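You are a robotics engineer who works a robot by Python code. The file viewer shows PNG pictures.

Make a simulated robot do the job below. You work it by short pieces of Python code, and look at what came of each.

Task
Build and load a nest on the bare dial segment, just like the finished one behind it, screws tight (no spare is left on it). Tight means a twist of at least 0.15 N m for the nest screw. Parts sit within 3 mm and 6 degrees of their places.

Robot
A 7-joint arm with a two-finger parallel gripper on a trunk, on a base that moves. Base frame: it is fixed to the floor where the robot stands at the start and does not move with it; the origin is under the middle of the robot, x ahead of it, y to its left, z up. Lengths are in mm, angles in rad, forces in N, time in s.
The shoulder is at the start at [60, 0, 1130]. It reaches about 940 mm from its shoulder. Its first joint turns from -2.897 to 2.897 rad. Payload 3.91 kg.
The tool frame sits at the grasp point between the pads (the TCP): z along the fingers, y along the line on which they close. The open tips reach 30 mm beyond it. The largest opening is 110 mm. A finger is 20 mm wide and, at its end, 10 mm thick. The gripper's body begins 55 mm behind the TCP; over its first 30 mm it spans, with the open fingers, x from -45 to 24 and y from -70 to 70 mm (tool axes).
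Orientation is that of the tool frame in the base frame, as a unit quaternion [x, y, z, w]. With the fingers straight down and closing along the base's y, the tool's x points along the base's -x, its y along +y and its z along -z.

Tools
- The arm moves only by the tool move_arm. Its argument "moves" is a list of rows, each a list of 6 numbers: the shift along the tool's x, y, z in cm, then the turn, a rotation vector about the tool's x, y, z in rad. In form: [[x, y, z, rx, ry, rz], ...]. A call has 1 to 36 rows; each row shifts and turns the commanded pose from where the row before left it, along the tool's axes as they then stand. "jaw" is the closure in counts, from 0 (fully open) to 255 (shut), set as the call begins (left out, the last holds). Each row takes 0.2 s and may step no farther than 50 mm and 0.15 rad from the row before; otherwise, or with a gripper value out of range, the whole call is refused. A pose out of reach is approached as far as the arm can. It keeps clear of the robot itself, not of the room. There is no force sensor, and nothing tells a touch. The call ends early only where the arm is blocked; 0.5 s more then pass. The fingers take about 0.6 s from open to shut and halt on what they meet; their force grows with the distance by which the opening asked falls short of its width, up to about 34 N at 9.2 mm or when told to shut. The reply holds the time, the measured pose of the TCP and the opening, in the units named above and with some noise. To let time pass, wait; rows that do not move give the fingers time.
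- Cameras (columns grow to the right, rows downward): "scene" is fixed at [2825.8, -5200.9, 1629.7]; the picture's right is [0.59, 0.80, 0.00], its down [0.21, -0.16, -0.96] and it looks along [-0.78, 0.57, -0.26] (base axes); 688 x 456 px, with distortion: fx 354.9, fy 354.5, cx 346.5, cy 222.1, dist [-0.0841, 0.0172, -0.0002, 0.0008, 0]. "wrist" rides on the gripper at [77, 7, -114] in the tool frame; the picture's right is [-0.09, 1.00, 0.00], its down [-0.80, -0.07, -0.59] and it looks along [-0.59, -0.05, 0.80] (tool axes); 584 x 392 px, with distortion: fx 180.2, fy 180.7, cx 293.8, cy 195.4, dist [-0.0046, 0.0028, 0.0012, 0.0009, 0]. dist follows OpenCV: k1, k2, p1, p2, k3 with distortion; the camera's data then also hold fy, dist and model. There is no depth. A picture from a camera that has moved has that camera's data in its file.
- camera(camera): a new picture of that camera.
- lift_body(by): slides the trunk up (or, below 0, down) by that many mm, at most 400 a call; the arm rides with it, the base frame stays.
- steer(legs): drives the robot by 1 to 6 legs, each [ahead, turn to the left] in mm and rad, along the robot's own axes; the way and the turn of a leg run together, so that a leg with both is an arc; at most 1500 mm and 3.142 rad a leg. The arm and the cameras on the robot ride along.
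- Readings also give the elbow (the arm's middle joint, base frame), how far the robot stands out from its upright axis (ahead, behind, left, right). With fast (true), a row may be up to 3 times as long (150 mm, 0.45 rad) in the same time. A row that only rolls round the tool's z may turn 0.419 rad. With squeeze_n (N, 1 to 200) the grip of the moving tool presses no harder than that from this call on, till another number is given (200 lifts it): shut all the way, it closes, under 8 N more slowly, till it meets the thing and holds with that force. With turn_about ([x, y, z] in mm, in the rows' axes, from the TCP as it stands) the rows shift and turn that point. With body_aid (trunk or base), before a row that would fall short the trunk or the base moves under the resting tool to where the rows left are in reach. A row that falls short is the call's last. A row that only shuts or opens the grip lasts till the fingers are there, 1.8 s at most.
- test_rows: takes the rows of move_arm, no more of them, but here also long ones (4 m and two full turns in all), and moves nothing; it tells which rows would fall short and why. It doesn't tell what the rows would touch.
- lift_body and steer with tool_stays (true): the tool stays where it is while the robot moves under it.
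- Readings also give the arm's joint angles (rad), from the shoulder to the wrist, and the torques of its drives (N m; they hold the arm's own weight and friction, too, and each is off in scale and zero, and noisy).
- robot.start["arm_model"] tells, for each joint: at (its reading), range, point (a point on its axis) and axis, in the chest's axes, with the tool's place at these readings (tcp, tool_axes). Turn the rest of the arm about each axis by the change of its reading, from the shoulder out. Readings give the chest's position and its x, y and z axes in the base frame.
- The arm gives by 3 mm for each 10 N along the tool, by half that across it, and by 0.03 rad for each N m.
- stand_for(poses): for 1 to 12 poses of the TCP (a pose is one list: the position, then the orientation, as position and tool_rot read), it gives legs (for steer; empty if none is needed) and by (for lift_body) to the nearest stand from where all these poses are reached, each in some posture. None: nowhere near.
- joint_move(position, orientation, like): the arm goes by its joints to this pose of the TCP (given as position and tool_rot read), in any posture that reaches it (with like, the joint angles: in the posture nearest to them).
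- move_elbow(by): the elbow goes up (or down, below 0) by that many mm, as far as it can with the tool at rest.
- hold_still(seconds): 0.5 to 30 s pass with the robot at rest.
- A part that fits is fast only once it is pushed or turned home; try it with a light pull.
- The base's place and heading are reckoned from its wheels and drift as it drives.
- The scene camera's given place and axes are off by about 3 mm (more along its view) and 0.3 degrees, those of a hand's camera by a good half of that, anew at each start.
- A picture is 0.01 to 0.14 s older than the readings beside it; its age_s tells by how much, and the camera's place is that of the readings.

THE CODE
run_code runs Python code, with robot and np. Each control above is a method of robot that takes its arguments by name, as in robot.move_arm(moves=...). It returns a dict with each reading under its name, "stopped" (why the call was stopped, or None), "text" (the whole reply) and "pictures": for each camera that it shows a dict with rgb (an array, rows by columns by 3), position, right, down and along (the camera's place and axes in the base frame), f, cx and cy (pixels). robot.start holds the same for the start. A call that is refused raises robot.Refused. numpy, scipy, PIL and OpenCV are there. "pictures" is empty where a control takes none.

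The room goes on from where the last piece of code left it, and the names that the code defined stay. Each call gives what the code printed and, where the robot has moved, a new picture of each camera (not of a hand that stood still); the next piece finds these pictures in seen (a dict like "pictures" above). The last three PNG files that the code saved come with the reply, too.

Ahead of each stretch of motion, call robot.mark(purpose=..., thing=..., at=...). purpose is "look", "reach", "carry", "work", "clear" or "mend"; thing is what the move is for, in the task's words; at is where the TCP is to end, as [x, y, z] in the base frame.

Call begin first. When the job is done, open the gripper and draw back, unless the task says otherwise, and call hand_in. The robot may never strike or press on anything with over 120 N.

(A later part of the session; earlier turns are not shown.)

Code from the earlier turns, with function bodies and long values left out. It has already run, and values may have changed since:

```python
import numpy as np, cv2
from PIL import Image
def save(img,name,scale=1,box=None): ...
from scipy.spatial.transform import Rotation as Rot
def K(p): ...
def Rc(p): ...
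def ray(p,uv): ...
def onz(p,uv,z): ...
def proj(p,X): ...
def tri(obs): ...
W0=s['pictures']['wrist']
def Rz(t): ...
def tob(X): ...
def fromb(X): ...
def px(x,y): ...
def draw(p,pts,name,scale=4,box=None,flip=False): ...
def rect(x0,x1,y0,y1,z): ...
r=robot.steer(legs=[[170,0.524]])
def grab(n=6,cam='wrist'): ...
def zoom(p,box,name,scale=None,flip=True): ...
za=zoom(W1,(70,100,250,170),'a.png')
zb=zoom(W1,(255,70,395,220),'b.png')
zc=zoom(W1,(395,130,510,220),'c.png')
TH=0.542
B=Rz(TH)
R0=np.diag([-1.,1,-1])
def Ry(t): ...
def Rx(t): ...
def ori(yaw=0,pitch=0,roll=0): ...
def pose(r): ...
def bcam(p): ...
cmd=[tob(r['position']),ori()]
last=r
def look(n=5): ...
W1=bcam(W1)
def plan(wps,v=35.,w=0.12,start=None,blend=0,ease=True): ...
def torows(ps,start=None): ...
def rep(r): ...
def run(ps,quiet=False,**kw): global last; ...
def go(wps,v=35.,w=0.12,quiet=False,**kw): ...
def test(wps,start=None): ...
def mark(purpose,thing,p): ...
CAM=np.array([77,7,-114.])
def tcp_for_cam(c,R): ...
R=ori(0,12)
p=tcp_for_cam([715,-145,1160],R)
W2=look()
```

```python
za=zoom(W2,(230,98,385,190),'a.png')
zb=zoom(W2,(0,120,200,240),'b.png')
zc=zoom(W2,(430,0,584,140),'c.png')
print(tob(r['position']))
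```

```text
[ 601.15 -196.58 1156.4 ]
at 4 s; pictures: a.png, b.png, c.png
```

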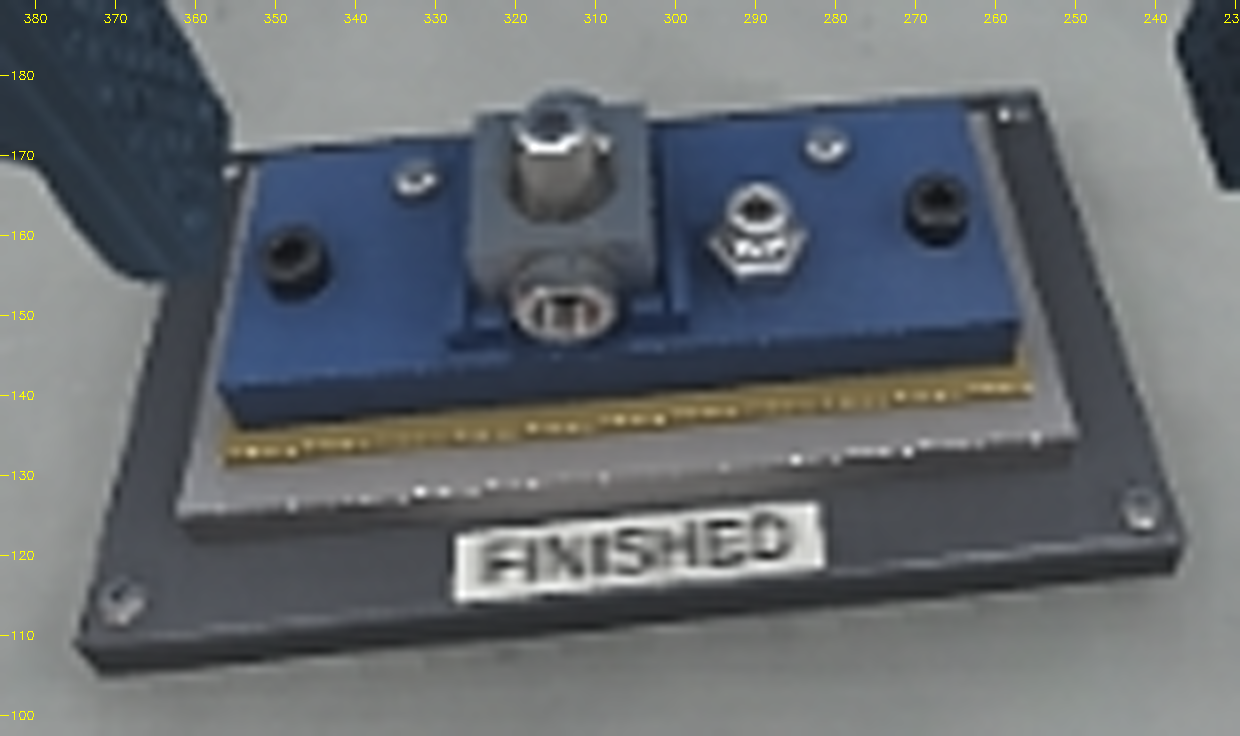

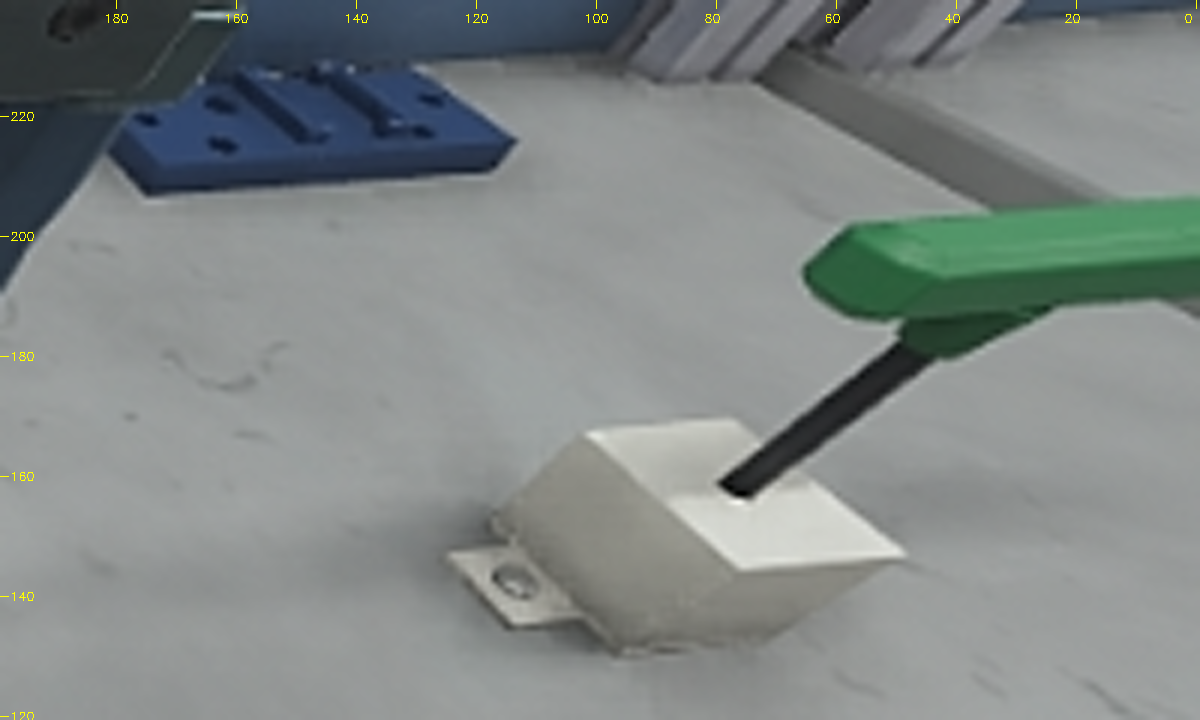

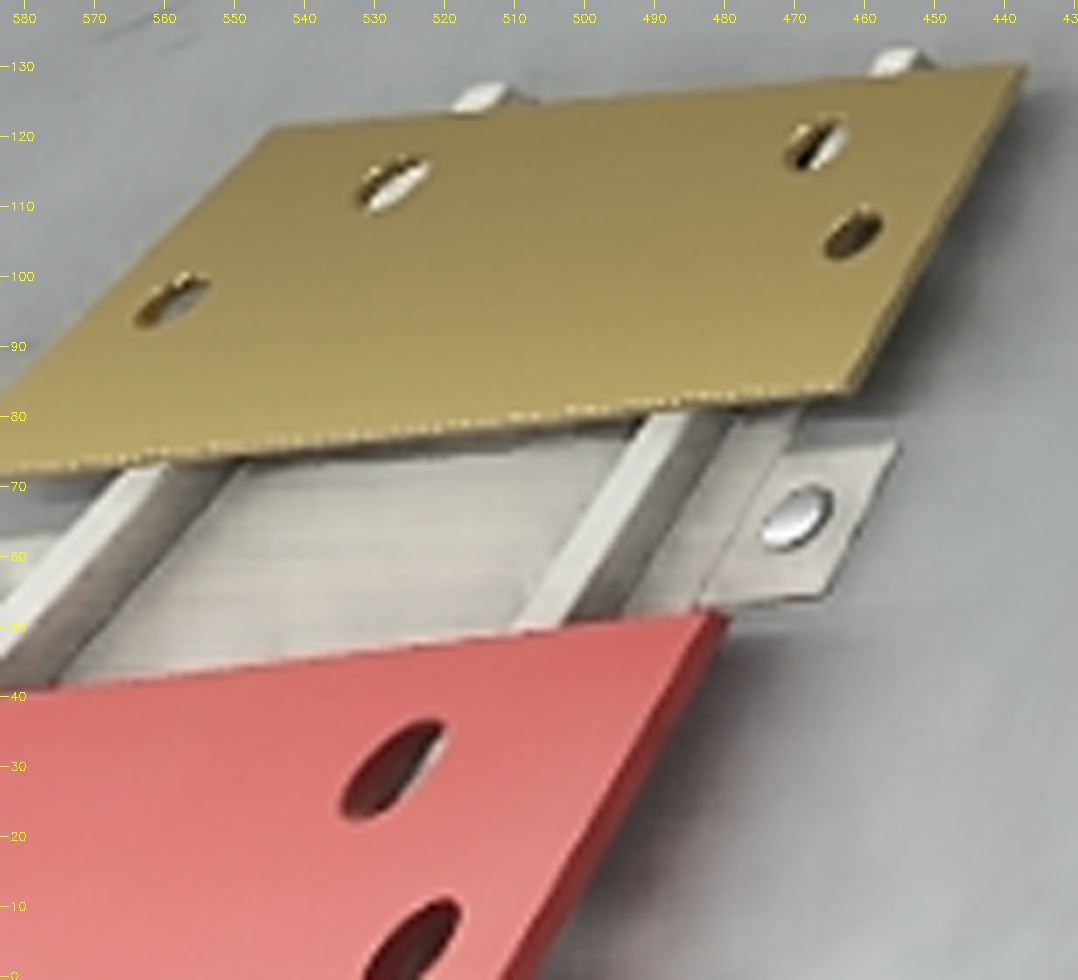

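```python
def zf(box,scale=None,flip=True):
    x0,y0,x1,y1=box
    if scale is None: scale=int(min(1300/(x1-x0),1000/(y1-y0)))
    Wd,H=(x1-x0)*scale,(y1-y0)*scale
    return lambda u,v:((Wd-1-u+.5)/scale-.5+x0,(H-1-v+.5)/scale-.5+y0)
a1=zf((70,100,250,170));b1=zf((255,70,395,220));c1=zf((395,130,510,220))
a2,b2,c2=za,zb,zc
for n,a,b in [('gold L',c1(525,248),c2(172,301)),('gold pinL',c1(663,177),c2(392,185)),('red pinR',c1(877,505),c2(393,768)),('red corner',c1(1065,432),c2(708,606)),('gold BL',c1(533,133),c2(272,128)),('rackscrew',c1(1097,405),c2(797,517)),('finFL top',b1(190,113),a2(77,643)),('finFR top',b1(653,85),a2(1184,540)),('segFL',b1(226,52),a2(178,515))]:
    X,e=tri([(W1,a),(W2,b)]); print(n,X,e)
print('fin',onz(W2,[a2(178,515),a2(1078,435),a2(990,112)],893))
for z in (905,910,915):
  print('fin nest',z,onz(W2,[a2(218,385),a2(1020,317),a2(962,100),a2(262,155),a2(415,180),a2(826,147),a2(297,272),a2(938,222),a2(757,250)],z).round(0).tolist())
print('blue',onz(W2,[b2(110,148),b2(160,170),b2(517,140),b2(410,65)],888),onz(W2,[b2(148,196),b2(495,170)],875))
print('keyblock',onz(W2,[b2(492,522),b2(620,655),b2(770,638)],875))
print('bare',onz(W1,[b1(128,680),b1(680,628),b1(650,380),b1(168,418),b1(216,545),b1(288,476),b1(538,455),b1(601,510)],893))
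print('back',onz(W2,[(100,231),(500,205)],875))
```

```text
gold L [842.83 223.5  892.39] [array([-0.2, -0.2]), array([0.4, 0.3])]
gold pinL [864.22 201.99 890.78] [array([-0.1, -0.1]), array([0.2, 0.2])]
red pinR [762.82 114.25 894.63] [array([-0., -0.]), array([0., 0.])]
red corner [780.11  81.32 892.01] [array([0., 0.]), array([-0., -0.])]
gold BL [879.79 238.   892.46] [array([-0.2, -0.2]), array([0.3, 0.3])]
rackscrew [796.13  85.59 878.46] [array([-0.1, -0. ]), array([0.2, 0.1])]
finFL top [837.53 -29.71 887.7 ] [array([0.1, 0. ]), array([-0.1, -0. ])]
finFR top [ 837.03 -239.28  886.76] [array([-0.2,  0.2]), array([ 0.4, -0.5])]
segFL [845.   -53.97 917.79] [array([-0.3, -0. ]), array([0.5, 0. ])]
fin [[ 858.35  -45.43  893.  ]
 [ 858.11 -223.78  893.  ]
 [ 944.95 -225.35  893.  ]]
fin nest 905 [[879.0, -53.0, 905.0], [879.0, -215.0, 905.0], [939.0, -216.0, 905.0], [939.0, -52.0, 905.0], [928.0, -88.0, 905.0], [928.0, -182.0, 905.0], [905.0, -65.0, 905.0], [904.0, -203.0, 905.0], [901.0, -163.0, 905.0]]
fin nest 910 [[876.0, -54.0, 910.0], [875.0, -214.0, 910.0], [935.0, -215.0, 910.0], [934.0, -54.0, 910.0], [923.0, -89.0, 910.0], [924.0, -181.0, 910.0], [901.0, -66.0, 910.0], [901.0, -202.0, 910.0], [897.0, -163.0, 910.0]]
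fin nest 915 [[872.0, -56.0, 915.0], [872.0, -213.0, 915.0], [930.0, -213.0, 915.0], [930.0, -56.0, 915.0], [919.0, -90.0, 915.0], [919.0, -180.0, 915.0], [897.0, -68.0, 915.0], [897.0, -201.0, 915.0], [894.0, -162.0, 915.0]]
blue [[1057.99 -455.35  888.  ]
 [1041.29 -467.14  888.  ]
 [1044.29 -625.51  888.  ]
 [1103.83 -625.64  888.  ]] [[1040.61 -467.37  875.  ]
 [1041.17 -621.87  875.  ]]
keyblock [[ 877.82 -479.61  875.  ]
 [ 834.23 -479.41  875.  ]
 [ 834.95 -524.42  875.  ]]
bare [[ 603.2   -44.18  893.  ]
 [ 603.27 -220.54  893.  ]
 [ 690.02 -220.44  893.  ]
 [ 690.59  -43.7   893.  ]
 [ 643.21  -66.77  893.  ]
 [ 665.14  -89.13  893.  ]
 [ 665.05 -177.4   893.  ]
 [ 643.62 -198.15  893.  ]]
back [[1124.14 -746.17  875.  ]
 [1122.71  360.88  875.  ]]
at 4 s; pictures: none, as the robot has not moved
```

```python
for i in range(3):
    q=robot.hold_still(seconds=0.5);p,R=pose(q);c=bcam(robot.camera(camera='wrist')['pictures']['wrist'])
    print(q['time'],p,q['tool_rot'],q['joint angles'],c['position'],c['along']*100,R.T@(c['position']-p),q['width'],q['joint torques'])
print(W2['position'],W2['along']*100,cmd[0])
print(cmd[1].T@(c['position']-cmd[0]),cmd[1].T@Rc(c))
print('edge',onz(W1,[(10,61),(200,40),(400,15),(500,3)],877))
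W0b=bcam(W0)
print('legs',onz(W0b,[(263,144)],0),onz(W0b,[(228,219),(500,72)],850))
zoom(W1,(70,128,120,166),'a.png')
zoom(W0b,(425,205,510,265),'b.png')
zoom(W2,(275,138,335,185),'c.png')
```

```text
4.6 [ 811.14 -152.6  1064.6 ] [-0.266, 0.959, 0.027, 0.099] [0.194, 0.592, 0.003, 1.555, 0.052, 0.794, -0.223] [ 713.48 -144.57 1160.  ] [ 74.27  -5.28 -66.75] [  76.14    7.85 -113.33] 110.1 [-1.52, -17.31, 0.61, -9.04, 0.14, -0.14, 0.0]
5.1 [ 811.14 -152.6  1064.7 ] [-0.267, 0.958, 0.028, 0.098] [0.194, 0.59, 0.003, 1.555, 0.052, 0.794, -0.223] [ 713.43 -144.65 1160.1 ] [ 74.27  -5.28 -66.75] [  76.31    8.24 -113.22] 110.1 [-0.57, -16.89, 0.48, -9.61, 0.14, -0.18, -0.07]
5.6 [ 811.14 -152.6  1064.7 ] [-0.267, 0.958, 0.028, 0.098] [0.194, 0.592, 0.003, 1.555, 0.052, 0.794, -0.223] [ 713.43 -144.65 1160.1 ] [ 74.27  -5.28 -66.75] [  76.31    8.24 -113.22] 110.1 [-0.76, -16.97, 0.53, -9.41, 0.13, -0.19, 0.03]
[ 713.62 -144.54 1160.  ] [ 74.23  -5.27 -66.8 ] [ 814.02 -152.   1064.5 ]
[  78.52    7.35 -114.42] [[-0.09 -0.8  -0.59]
 [ 1.   -0.07 -0.05]
 [ 0.   -0.59  0.81]]
edge [[ 479.8  -678.97  877.  ]
 [ 479.78 -341.03  877.  ]
 [ 478.6   -18.84  877.  ]
 [ 479.5   127.14  877.  ]]
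legs [[ 488.58 -767.19    0.  ]] [[ 436.54 -714.74  850.  ]
 [ 480.64    3.99  850.  ]]
at 6 s; pictures: scene, wrist, a.png, b.png, c.png
```

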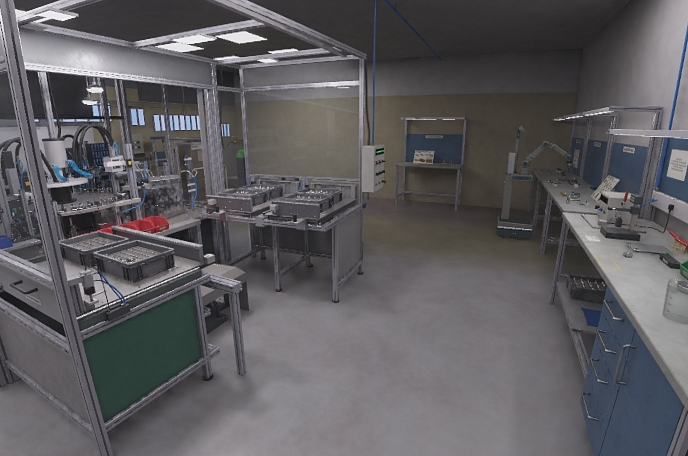

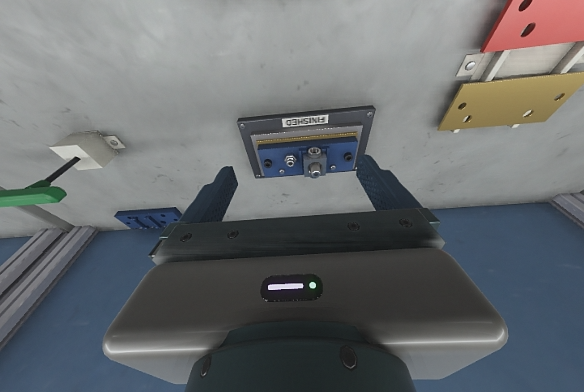

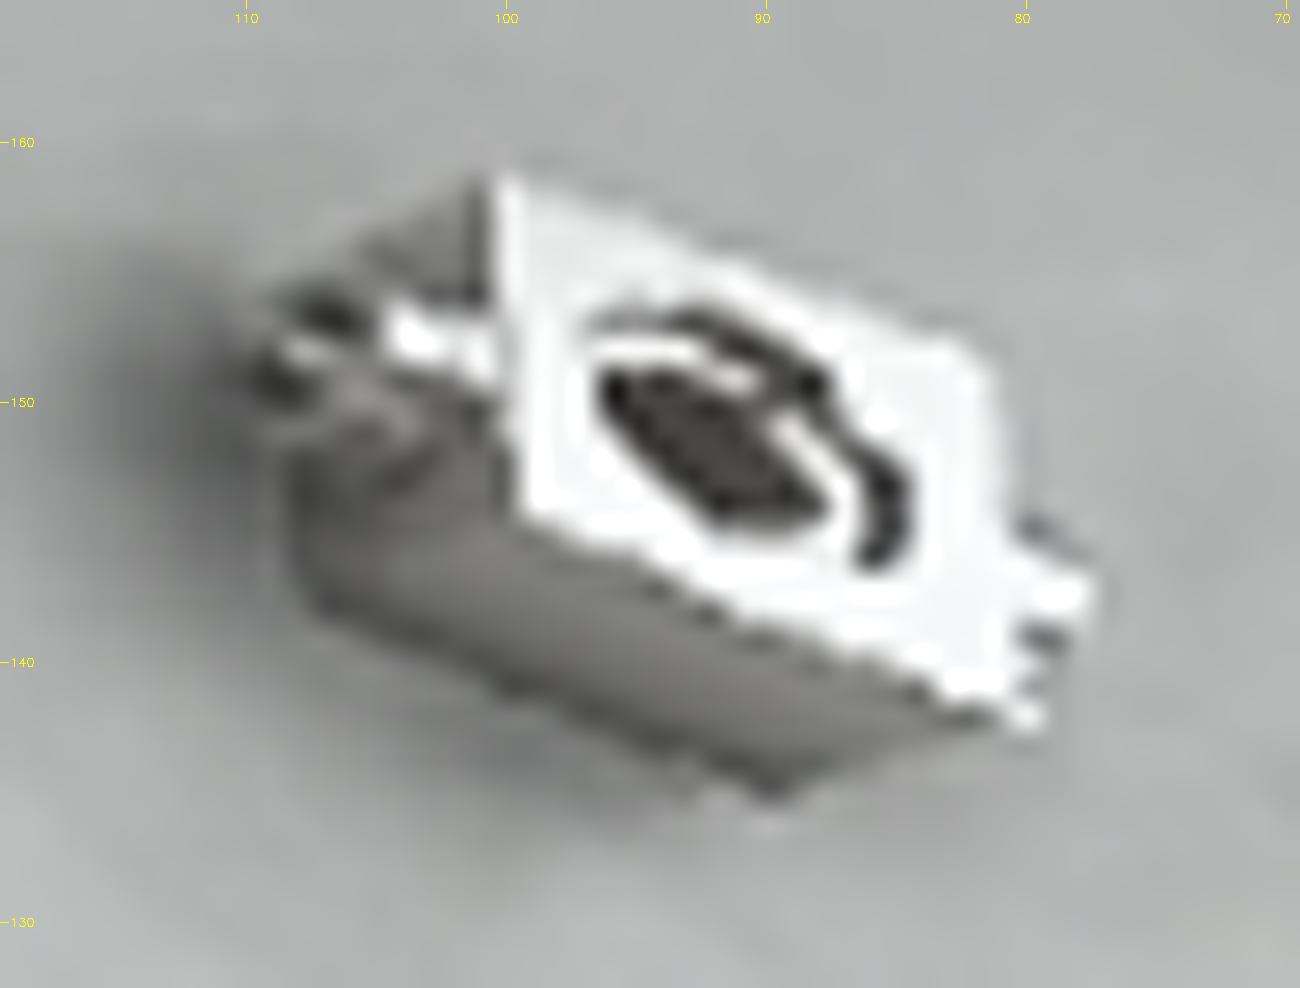

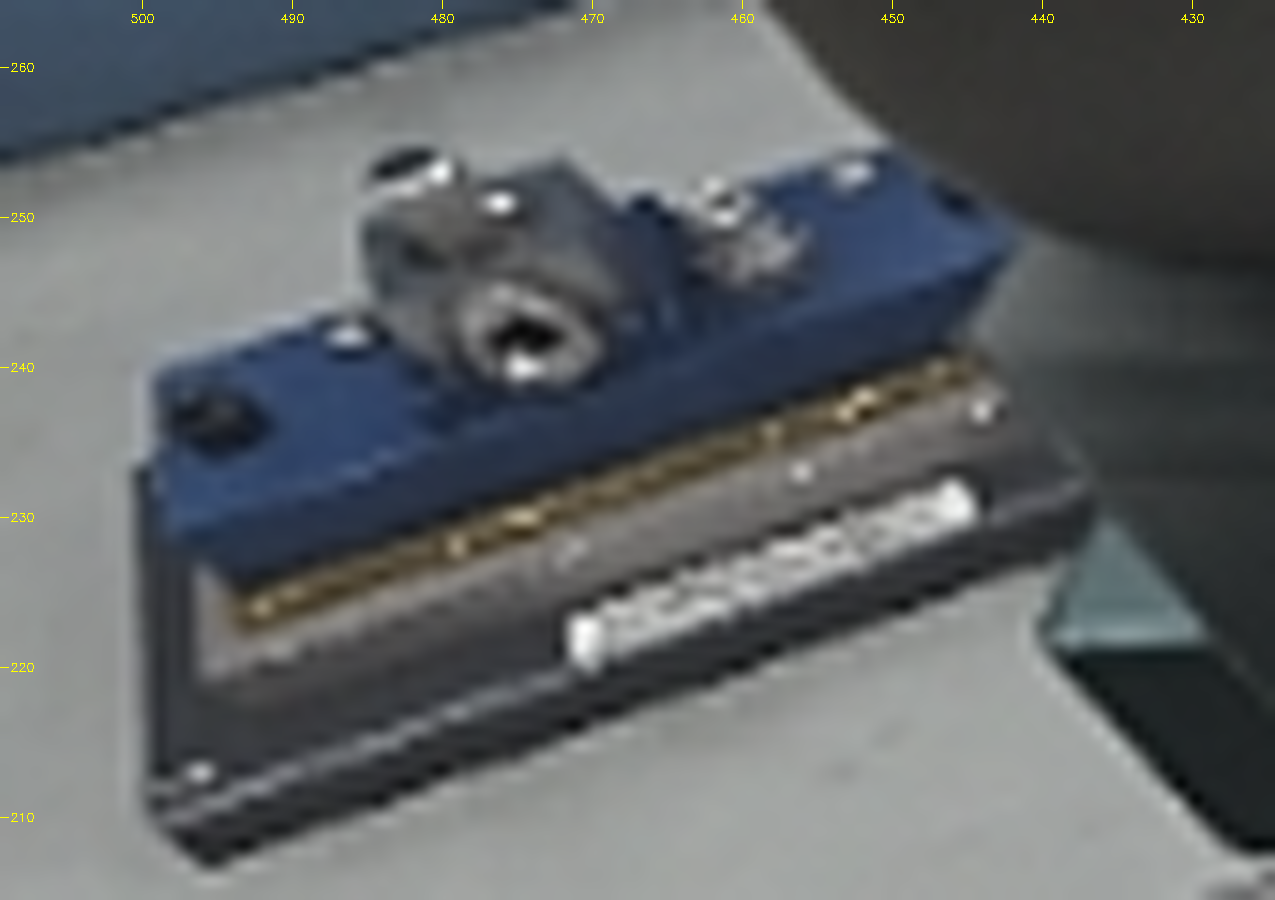

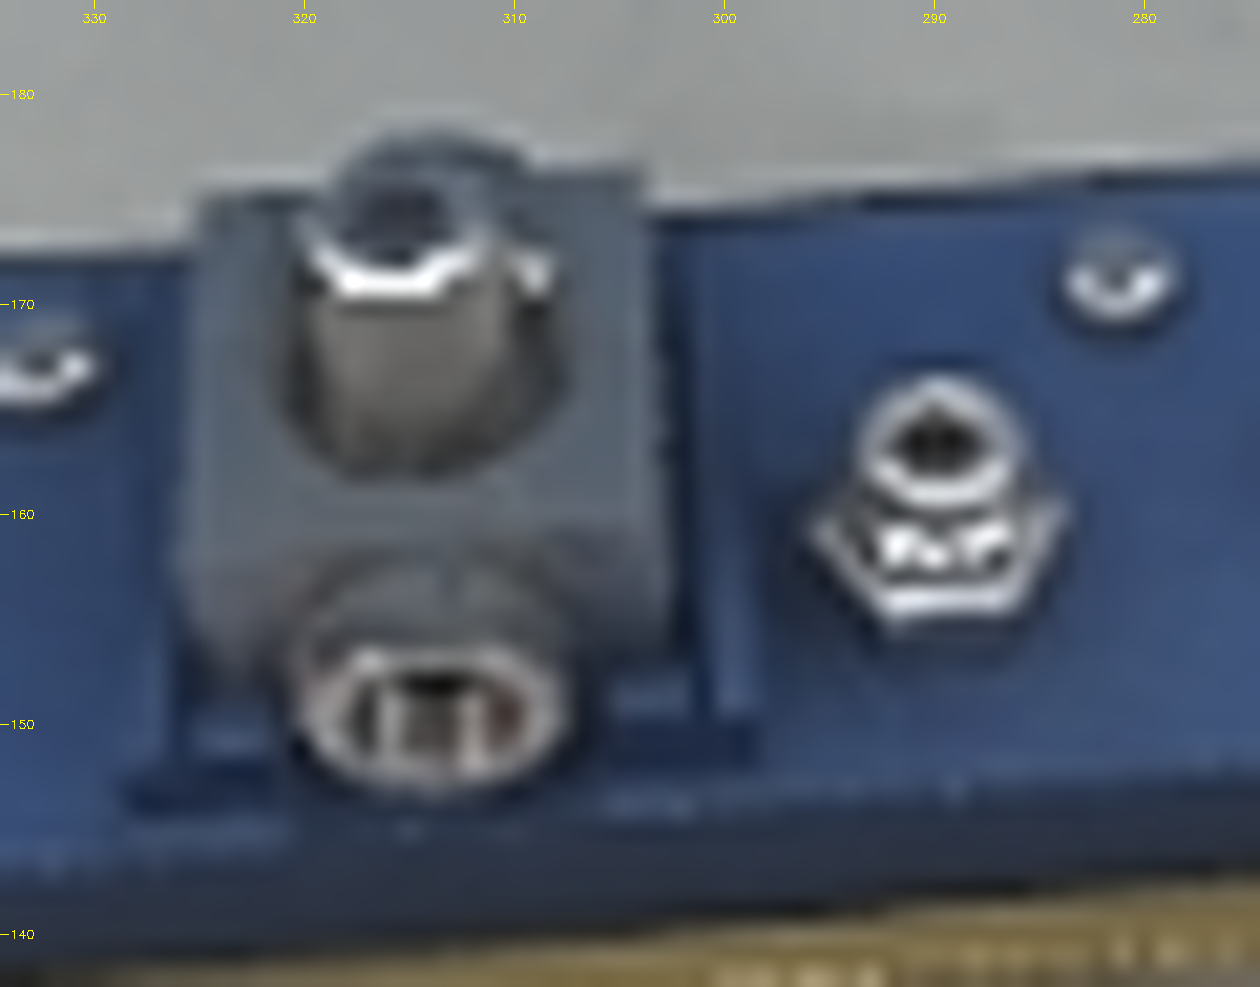

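```python
R=ori(0,12);p=tcp_for_cam([868,-128,1072],R);print(p)
test([(p,R)])
mark("look","finished nest, close from above",p)
go([(p,R)],v=40)
W3=look()
za=zoom(W3,(170,0,430,160),'a.png')
```

```text
[ 967.02 -135.    976.5 ]
every row is in reach
t 7.3 tcp [ 965.36 -135.5   974.6 ] err [-1.66 -0.5  -1.9 ] rot err deg [-0.    0.44  0.09] w 110.1 stopped None
   q [0.124, 1.148, -0.009, 0.752, 0.038, 1.042, -0.141] tau [-0.17, -22.76, 0.84, -10.36, 0.2, -0.2, -0.06] chest z 1130.0
at 7 s; pictures: scene, wrist, a.png
```

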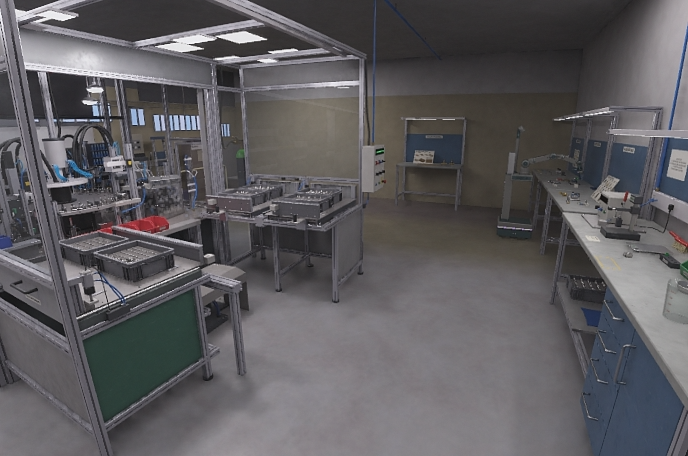

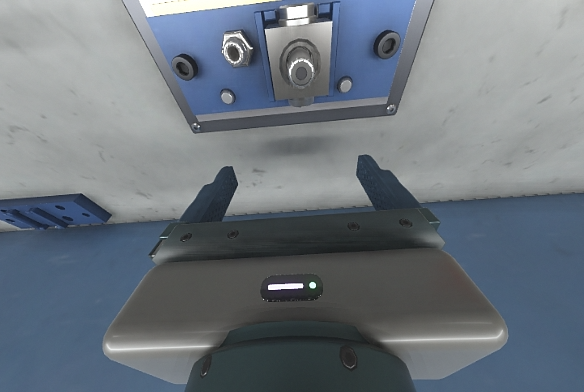

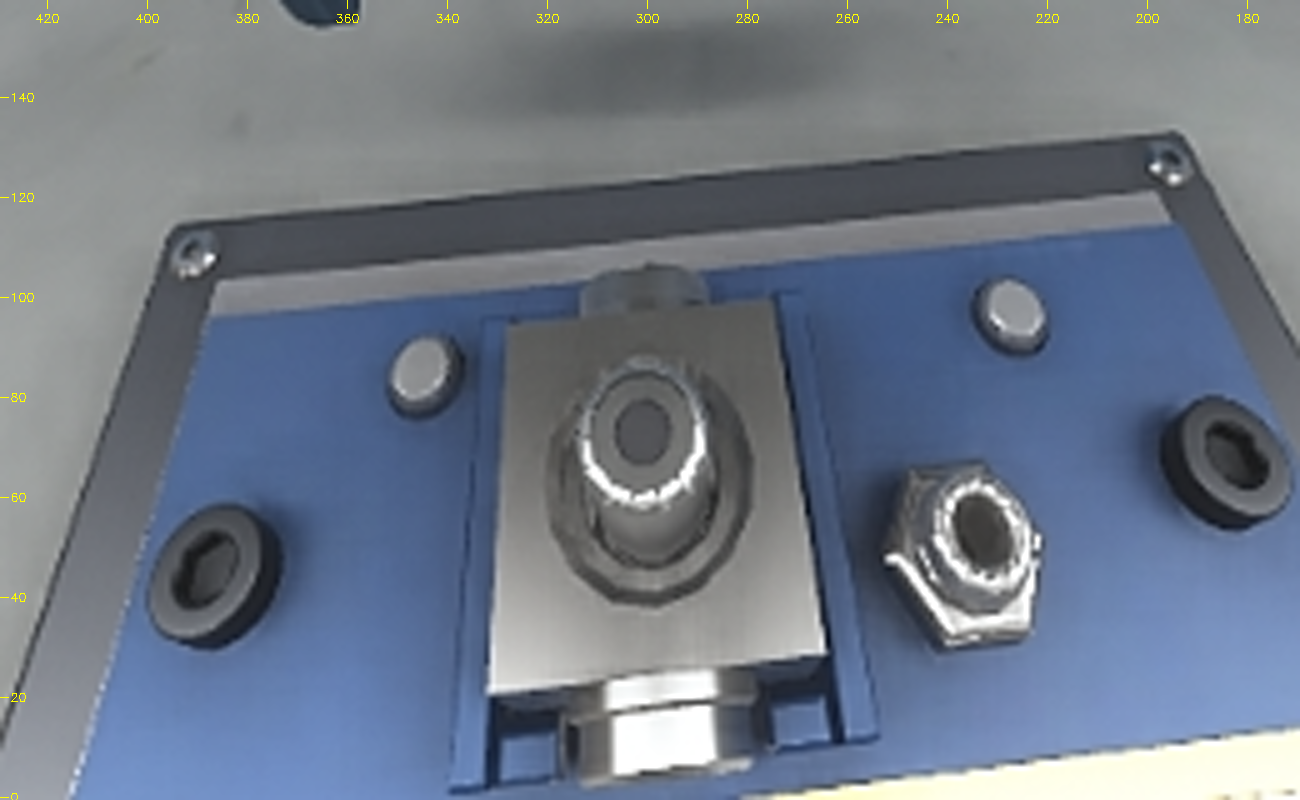

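```python
a3=za;c2z=zf((275,138,335,185))
for n,a,b in [('baseBR screw',a2(1013,114),a3(1168,163)),('pinL top',a2(415,176),a3(420,370)),('pinR top',a2(826,143),a3(1012,312)),('scrL top',a2(295,250),a3(205,573)),('scrR top',a2(939,198),a3(1234,455)),
  ('fit top',c2z(938,440),a3(982,530)),('spool top',c2z(395,215),a3(642,432)),('body FL',c2z(180,565),a3(488,694)),('body FR',c2z(668,530),a3(825,653)),('body BL',c2z(200,200),a3(508,325)),('body BR',c2z(643,166),a3(772,300)),
  ('nest BR',a2(964,100),a3(1178,223)),('nest BL',a2(262,155),a3(208,320)),('seg BR',a2(990,112),a3(1157,190)),('base BR',a2(1036,91),a3(1180,130))]:
    X,e=tri([(W2,a),(W3,b)]); print(n,X,e)
def ortho(p,center,size,z,name=None,res=0.1,marks=(),grid=10,ret=False):
    """top view on plane z: up = +a, right = -l"""
    sa,sl=size if hasattr(size,'__len__') else (size,size)
    na,nl=int(sa/res),int(sl/res)
    A=center[0]+sa/2-(np.arange(na)+.5)*res;L=center[1]+sl/2-(np.arange(nl)+.5)*res
    AA,LL=np.meshgrid(A,L,indexing='ij')
    c=(np.stack([AA,LL,np.full_like(AA,z)],-1)-p['position'])@Rc(p)
    x,y=c[...,0]/c[...,2],c[...,1]/c[...,2];k1,k2,p1,p2,k3=p['dist'];r2=x*x+y*y;f=1+k1*r2+k2*r2*r2
    u=p['f']*(x*f+2*p1*x*y+p2*(r2+2*x*x))+p['cx'];v=p['fy']*(y*f+p1*(r2+2*y*y)+2*p2*x*y)+p['cy']
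    im=cv2.remap(p['rgb'],u.astype(np.float32),v.astype(np.float32),cv2.INTER_CUBIC)
    if ret: return im,A,L
    topx=lambda a,l:(int(round((center[1]+sl/2-l)/res-.5)),int(round((center[0]+sa/2-a)/res-.5)))
    for a in range(int(np.ceil(A[-1]/grid))*grid,int(A[0])+1,grid):
        v_=topx(a,0)[1];cv2.line(im,(0,v_),(10,v_),(255,255,0),1);cv2.putText(im,str(a),(12,v_+4),0,.4,(255,255,0),1)
    for l in range(int(np.ceil(L[-1]/grid))*grid,int(np.floor(L[0]))+1,grid):
        u_=topx(0,l)[0];cv2.line(im,(u_,0),(u_,10),(255,255,0),1);cv2.putText(im,str(l),(u_-16,24),0,.4,(255,255,0),1)
    for m in marks:
        if len(m)==3 and np.ndim(m)==1: cv2.circle(im,topx(m[0],m[1]),int(round(m[2]/res)),(255,0,0),1,cv2.LINE_AA);cv2.circle(im,topx(m[0],m[1]),1,(255,0,0),-1)
        else: cv2.polylines(im,[np.array([topx(q[0],q[1]) for q in m],np.int32)],True,(0,255,0),1,cv2.LINE_AA)
    if name: Image.fromarray(im).save(name)
    return lambda u,v:np.array([center[0]+sa/2-(v+.5)*res,center[1]+sl/2-(u+.5)*res,z])
oa=ortho(W3,(905,-135),(100,190),912,'a.png',res=0.14)
ob=ortho(W3,(1072,-545),(110,220),890,'b.png',res=0.17)
oc=ortho(W2,(1072,-545),(110,220),890,'c.png',res=0.17)
```

```text
baseBR screw [ 948.06 -232.88  888.96] [array([-0.3,  0.4]), array([ 0.6, -0.7])]
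pinL top [912.41 -91.92 924.65] [array([0.3, 0. ]), array([-0.7, -0. ])]
pinR top [ 912.48 -178.97  924.4 ] [array([ 0.2, -0.1]), array([-0.3,  0.3])]
scrL top [890.35 -71.25 931.91] [array([0.5, 0.2]), array([-1.5, -0.2])]
scrR top [ 891.22 -198.85  930.23] [array([ 0., -0.]), array([-0.1,  0. ])]
fit top [ 885.22 -161.63  939.68] [array([ 0., -0.]), array([-0.1,  0.1])]
spool top [ 893.41 -124.02  959.36] [array([ 0.1, -0. ]), array([-0.3,  0.1])]
body FL [ 876.12 -107.35  944.4 ] [array([0.3, 0. ]), array([-1. ,  0.1])]
body FR [ 876.29 -141.46  943.45] [array([ 0.2, -0.1]), array([-0.5,  0.2])]
body BL [ 910.61 -107.25  943.64] [array([0.3, 0. ]), array([-0.7,  0. ])]
body BR [ 910.6  -141.37  943.54] [array([ 0.1, -0. ]), array([-0.3,  0.1])]
nest BR [ 923.99 -211.51  921.56] [array([ 0.1, -0.1]), array([-0.2,  0.3])]
nest BL [922.3  -58.76 923.79] [array([0.2, 0.1]), array([-0.5, -0.1])]
seg BR [ 939.04 -223.13  899.53] [array([ 0.1, -0.1]), array([-0.2,  0.2])]
base BR [ 956.19 -240.65  887.15] [array([-0.1,  0.2]), array([ 0.2, -0.3])]
at 7 s; pictures: a.png, b.png, c.png
```

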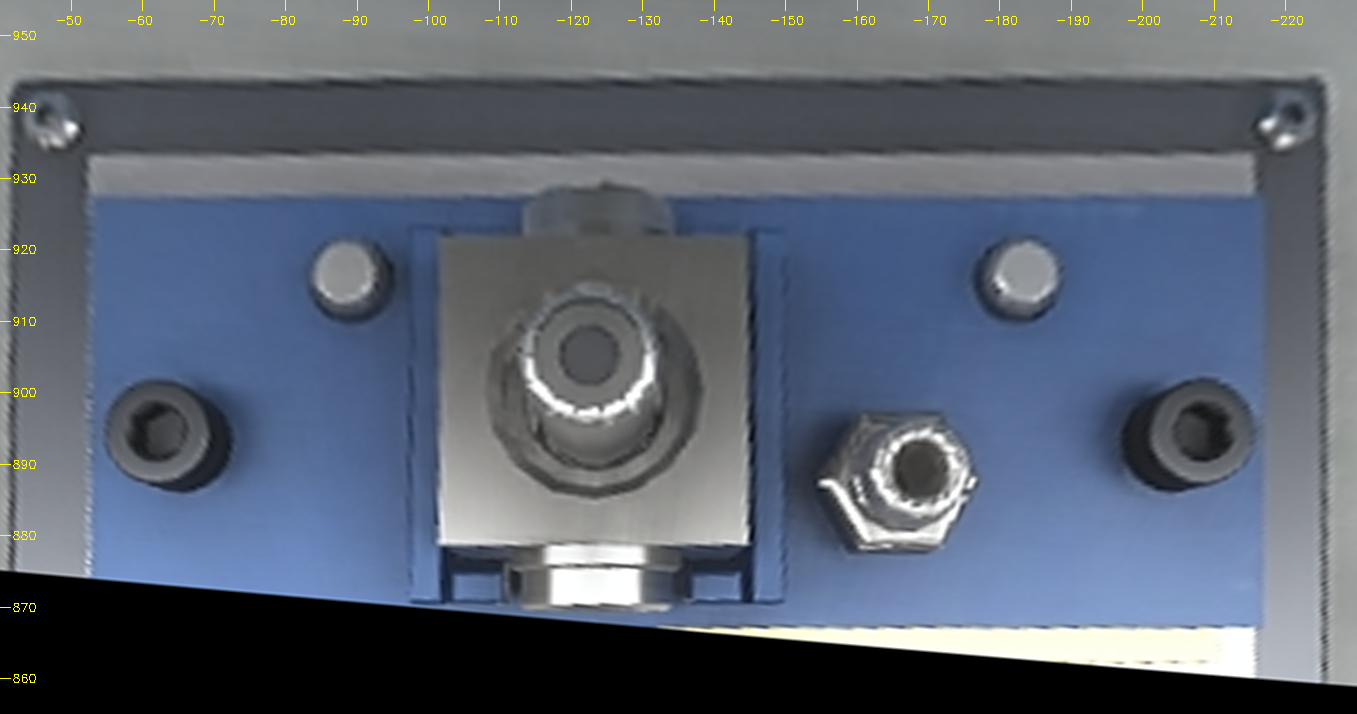

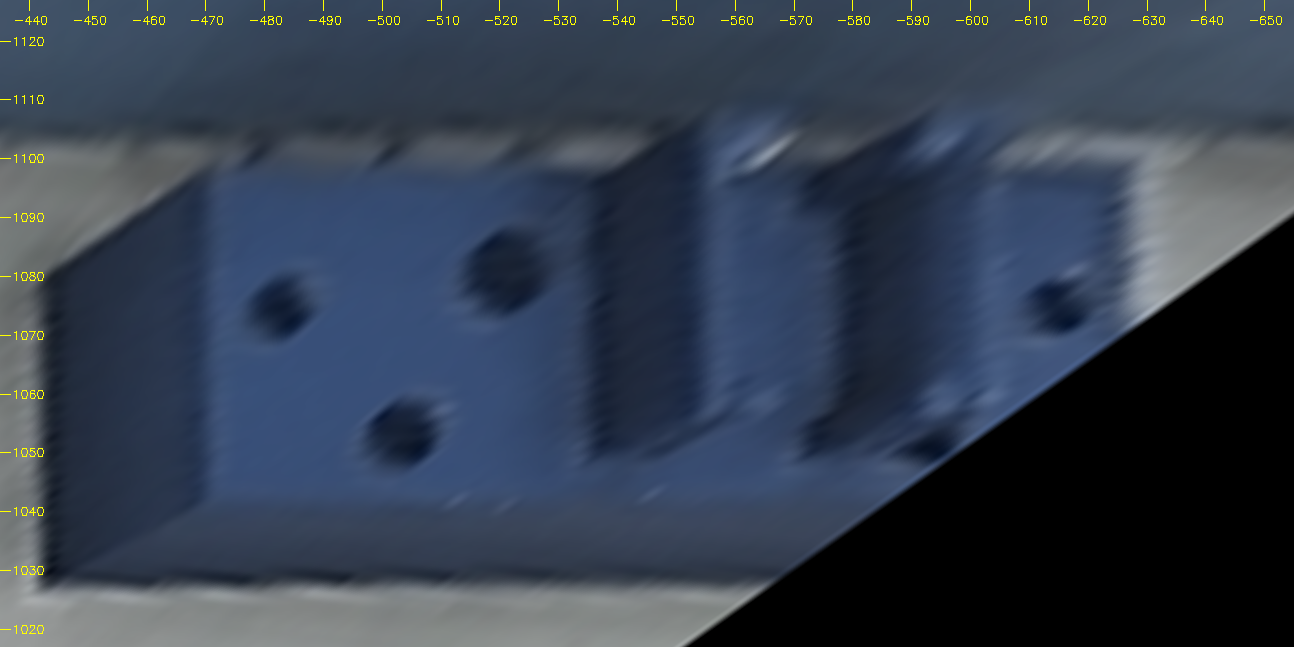

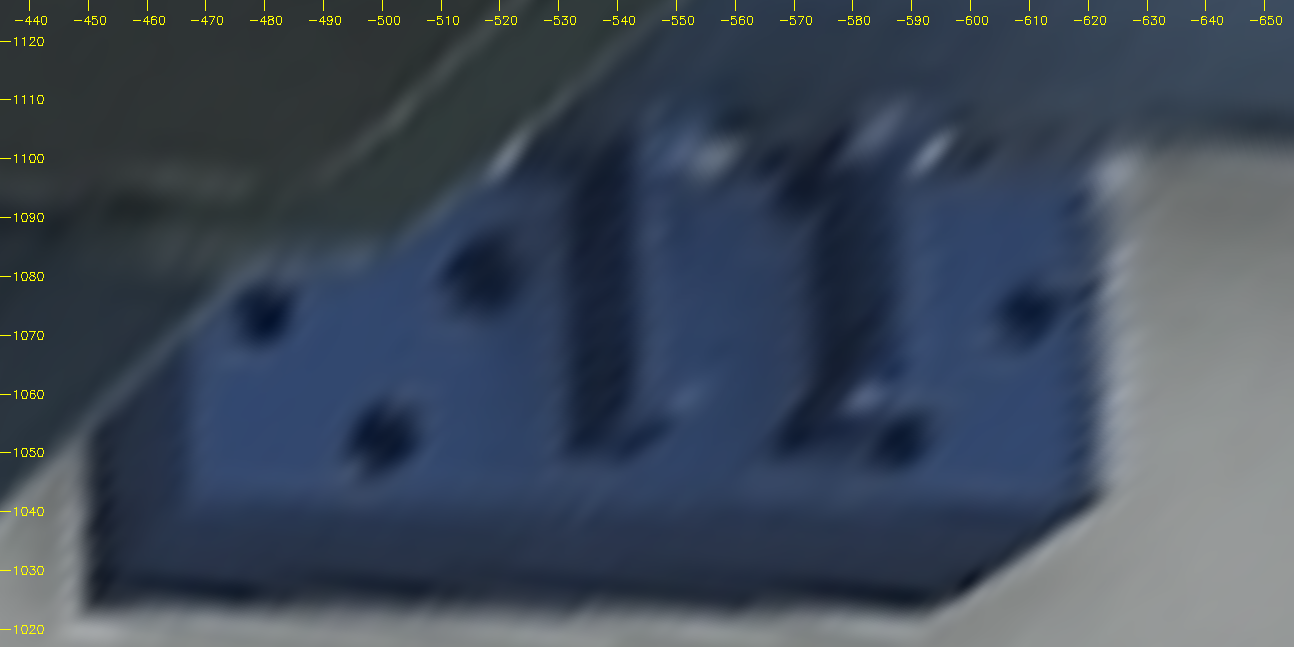

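```python
def vert(p,base_uv,zb,top_uv):
    b=onz(p,[base_uv],zb)[0];d=ray(p,top_uv)[0];o=p['position']
    t=np.dot(b[:2]-o[:2],d[:2])/np.dot(d[:2],d[:2]);return b,o+t*d
print('strip corner',vert(W1,a1(205,420),877,a1(201,408)))
for zb in (890,897):
  print(vert(W1,a1(245,333),zb,a1(272,315)),vert(W1,a1(366,322),zb,a1(398,302)))
print(W3['R'].T@(W3['position']-W3['tcp']),W1['R'].T@(W1['position']-W1['tcp']))
def jaw(w): return int(round(255*(1-w/110)))
p=np.array([612,-352,985.])
mark("reach","first dowel pin",[612,-352,935])
go([([900,-185,1015],ori(0,10)),([700,-305,1015],ori(0,2)),(p,ori())],v=48,jaw=jaw(32))
W4=look()
za=zoom(W4,(150,40,400,230),'a.png')
```

```text
strip corner (array([ 585.89, -342.34,  877.  ]), array([ 588.64, -341.16,  879.73]))
(array([ 605.22, -356.25,  890.  ]), array([ 604.83, -356.44,  910.03])) (array([ 605.03, -392.19,  890.  ]), array([ 604.97, -392.21,  910.38]))
(array([ 603.71, -353.16,  897.  ]), array([ 603.32, -353.35,  916.66])) (array([ 603.52, -388.44,  897.  ]), array([ 603.47, -388.46,  917.  ]))
[  78.24    8.44 -112.67] [  77.85    7.16 -112.57]
t 9.7 tcp [ 611.44 -353.    984.3 ] err [-0.56 -1.   -0.7 ] rot err deg [-0.03 -0.11  0.16] w 31.6 stopped None
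   q [0.649, 0.567, -0.028, 1.862, 0.024, 0.71, -0.691] tau [-0.52, -16.02, 0.44, -8.47, 0.03, 0.19, -0.01] chest z 1129.9
at 10 s; pictures: scene, wrist, a.png
```

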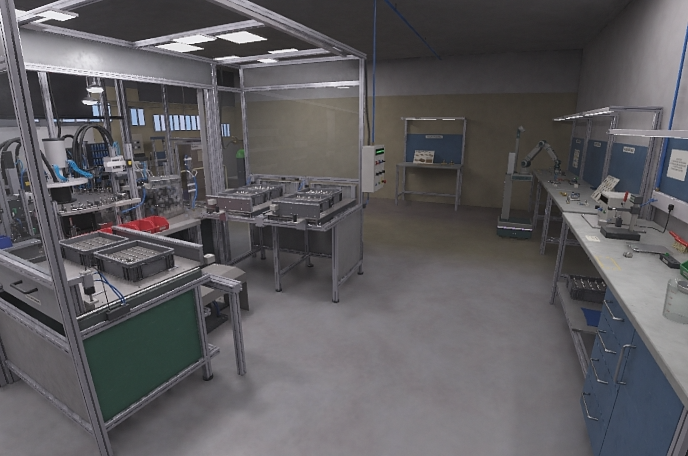

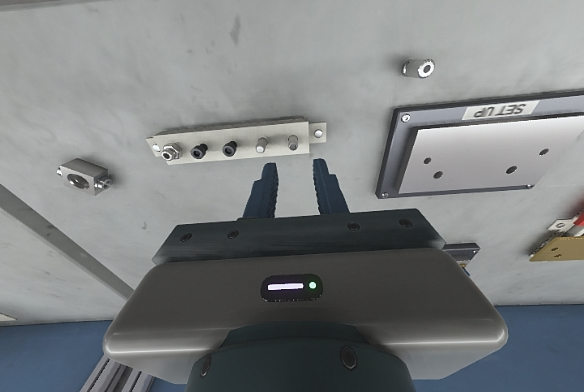

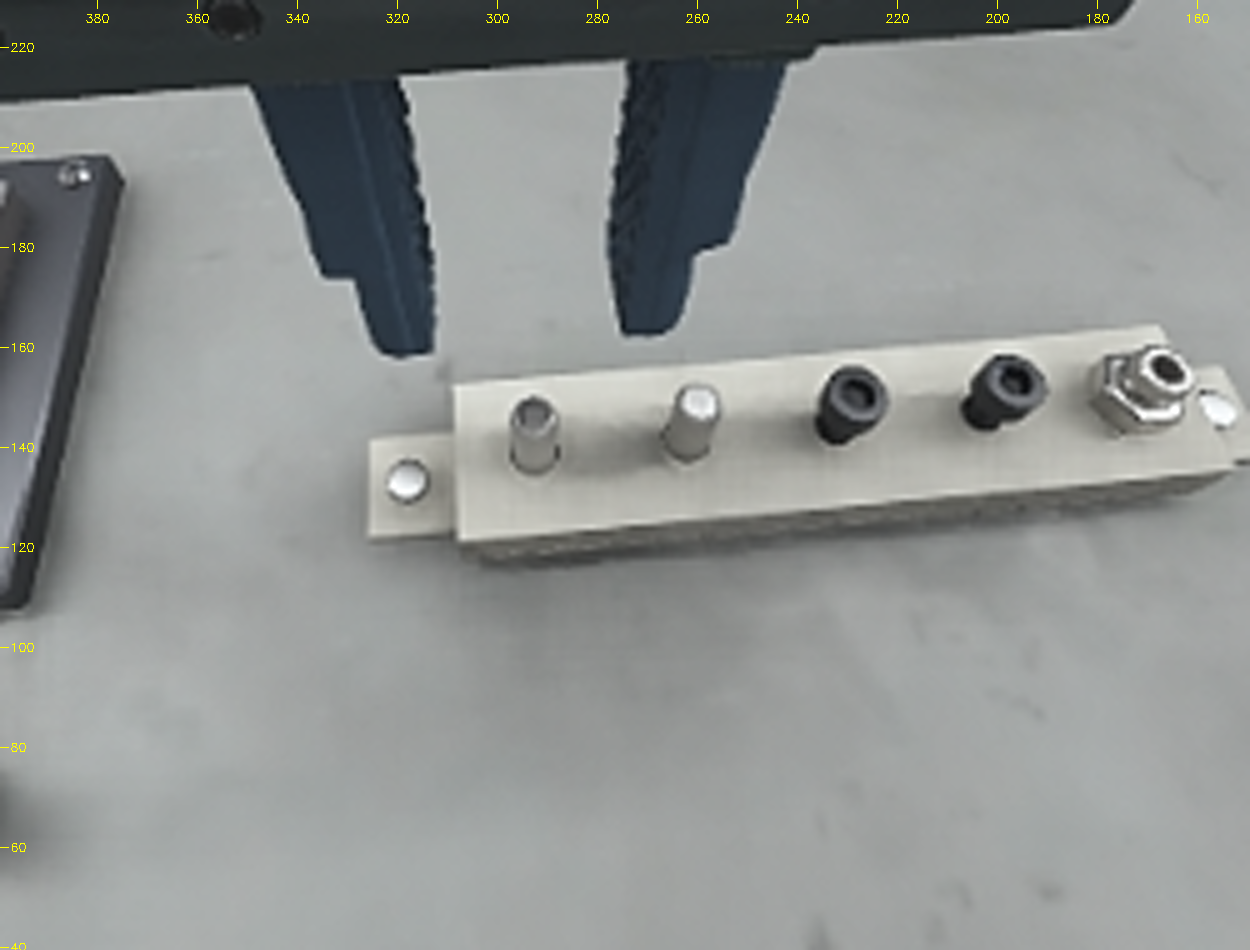

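```python
a4=za
def blob(p,uv,r=5,dark=True,it=3):
    g=p['rgb'].astype(float).mean(2);u,v=uv
    for i in range(it):
        x0,y0=int(round(u))-r-2,int(round(v))-r-2
        yy,xx=np.mgrid[y0:y0+2*r+5,x0:x0+2*r+5];gg=g[y0:y0+2*r+5,x0:x0+2*r+5];d=np.hypot(xx-u,yy-v)
        bg=np.median(gg[(d>r)&(d<r+2)]);w=(bg-gg) if dark else (gg-bg);w=w*(d<=r)
        mx=np.percentile(w[d<=r],90)*0.7;w=np.clip(w/mx,0,1);w[w<0.15]=0
        u,v=(w*xx).sum()/w.sum(),(w*yy).sum()/w.sum()
    return np.array([u,v])
for n,a,b in [('pin1 top',a1(272,313),a4(534,415)),('pin2 top',a1(397,301),a4(698,403)),('scr1',a1(514,292),a4(858,393)),('scr2',a1(634,281),a4(1016,378)),('fit',a1(755,271),a4(1168,372)),('strip FL',a1(201,408),a4(459,541)),('strip BL',a1(163,274),a4(454,386)),('strip BR',a1(741,224),a4(1160,326)),('tab',a1(131,353),a4(407,481))]:
    X,e=tri([(W1,a),(W4,b)]); print(n,X,e)
H={}
for n,a,b in [('sL',b1(216,545),(544,152)),('pL',b1(288,476),(511,170)),('pR',b1(538,455),(437,175)),('sR',b1(601,510),(427,161))]:
    a=blob(W1,a,4);b=blob(W4,b,7);X,e=tri([(W1,a),(W4,b)]);H[n]=X; print(n,X,e,a,b)
print('spool',tri([(W1,blob(W1,b1(752,818),2)),(W4,blob(W4,(427,68),4))]))
print(W4['R'].T@(W4['position']-W4['tcp']))
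zb=zoom(W4,(370,50,584,205),'a.png')
zc=zoom(W4,(45,145,125,205),'b.png')
zd=zoom(W4,(240,120,345,220),'c.png')
```

```text
pin1 top [ 602.85 -351.53  920.96] [array([-0.,  0.]), array([ 0., -0.])]
pin2 top [ 602.38 -385.34  921.94] [array([ 0. , -0.1]), array([-0.1,  0.2])]
scr1 [ 602.84 -420.18  918.28] [array([ 0., -0.]), array([-0.,  0.])]
scr2 [ 602.93 -454.54  918.26] [array([-0.1,  0.1]), array([ 0.2, -0.2])]
fit [ 602.71 -490.3   915.84] [array([ 0.2, -0.1]), array([-0.3,  0.2])]
strip FL [ 585.61 -334.14  897.7 ] [array([-0., -0.]), array([-0.,  0.])]
strip BL [ 621.03 -334.51  897.86] [array([ 0. , -0.3]), array([-0.1,  0.4])]
strip BR [ 618.26 -503.24  904.9 ] [array([ 0.3, -0.1]), array([-0.4,  0.2])]
tab [ 602.7  -322.32  888.53] [array([ 0. , -0.2]), array([-0.1,  0.4])]
sL [639.48 -70.18 903.92] [array([ 0. , -0.1]), array([-0.2,  0.2])] [358.47 128.59] [543.54 151.47]
pL [660.54 -91.91 903.91] [array([ 0. , -0.2]), array([-0.1,  0.3])] [346.46 140.  ] [510.91 169.38]
pR [ 660.47 -177.42  904.41] [array([ 0. , -0.2]), array([-0.1,  0.3])] [304.86 143.63] [437.52 174.56]
sR [ 639.4  -197.48  904.86] [array([ 0. , -0.2]), array([-0.1,  0.3])] [294.39 134.37] [426.89 160.33]
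spool (array([ 547.59, -232.84,  911.99]), [array([-0. , -0.1]), array([-0. ,  0.1])])
[  77.43    8.99 -114.25]
at 10 s; pictures: a.png, b.png, c.png
```

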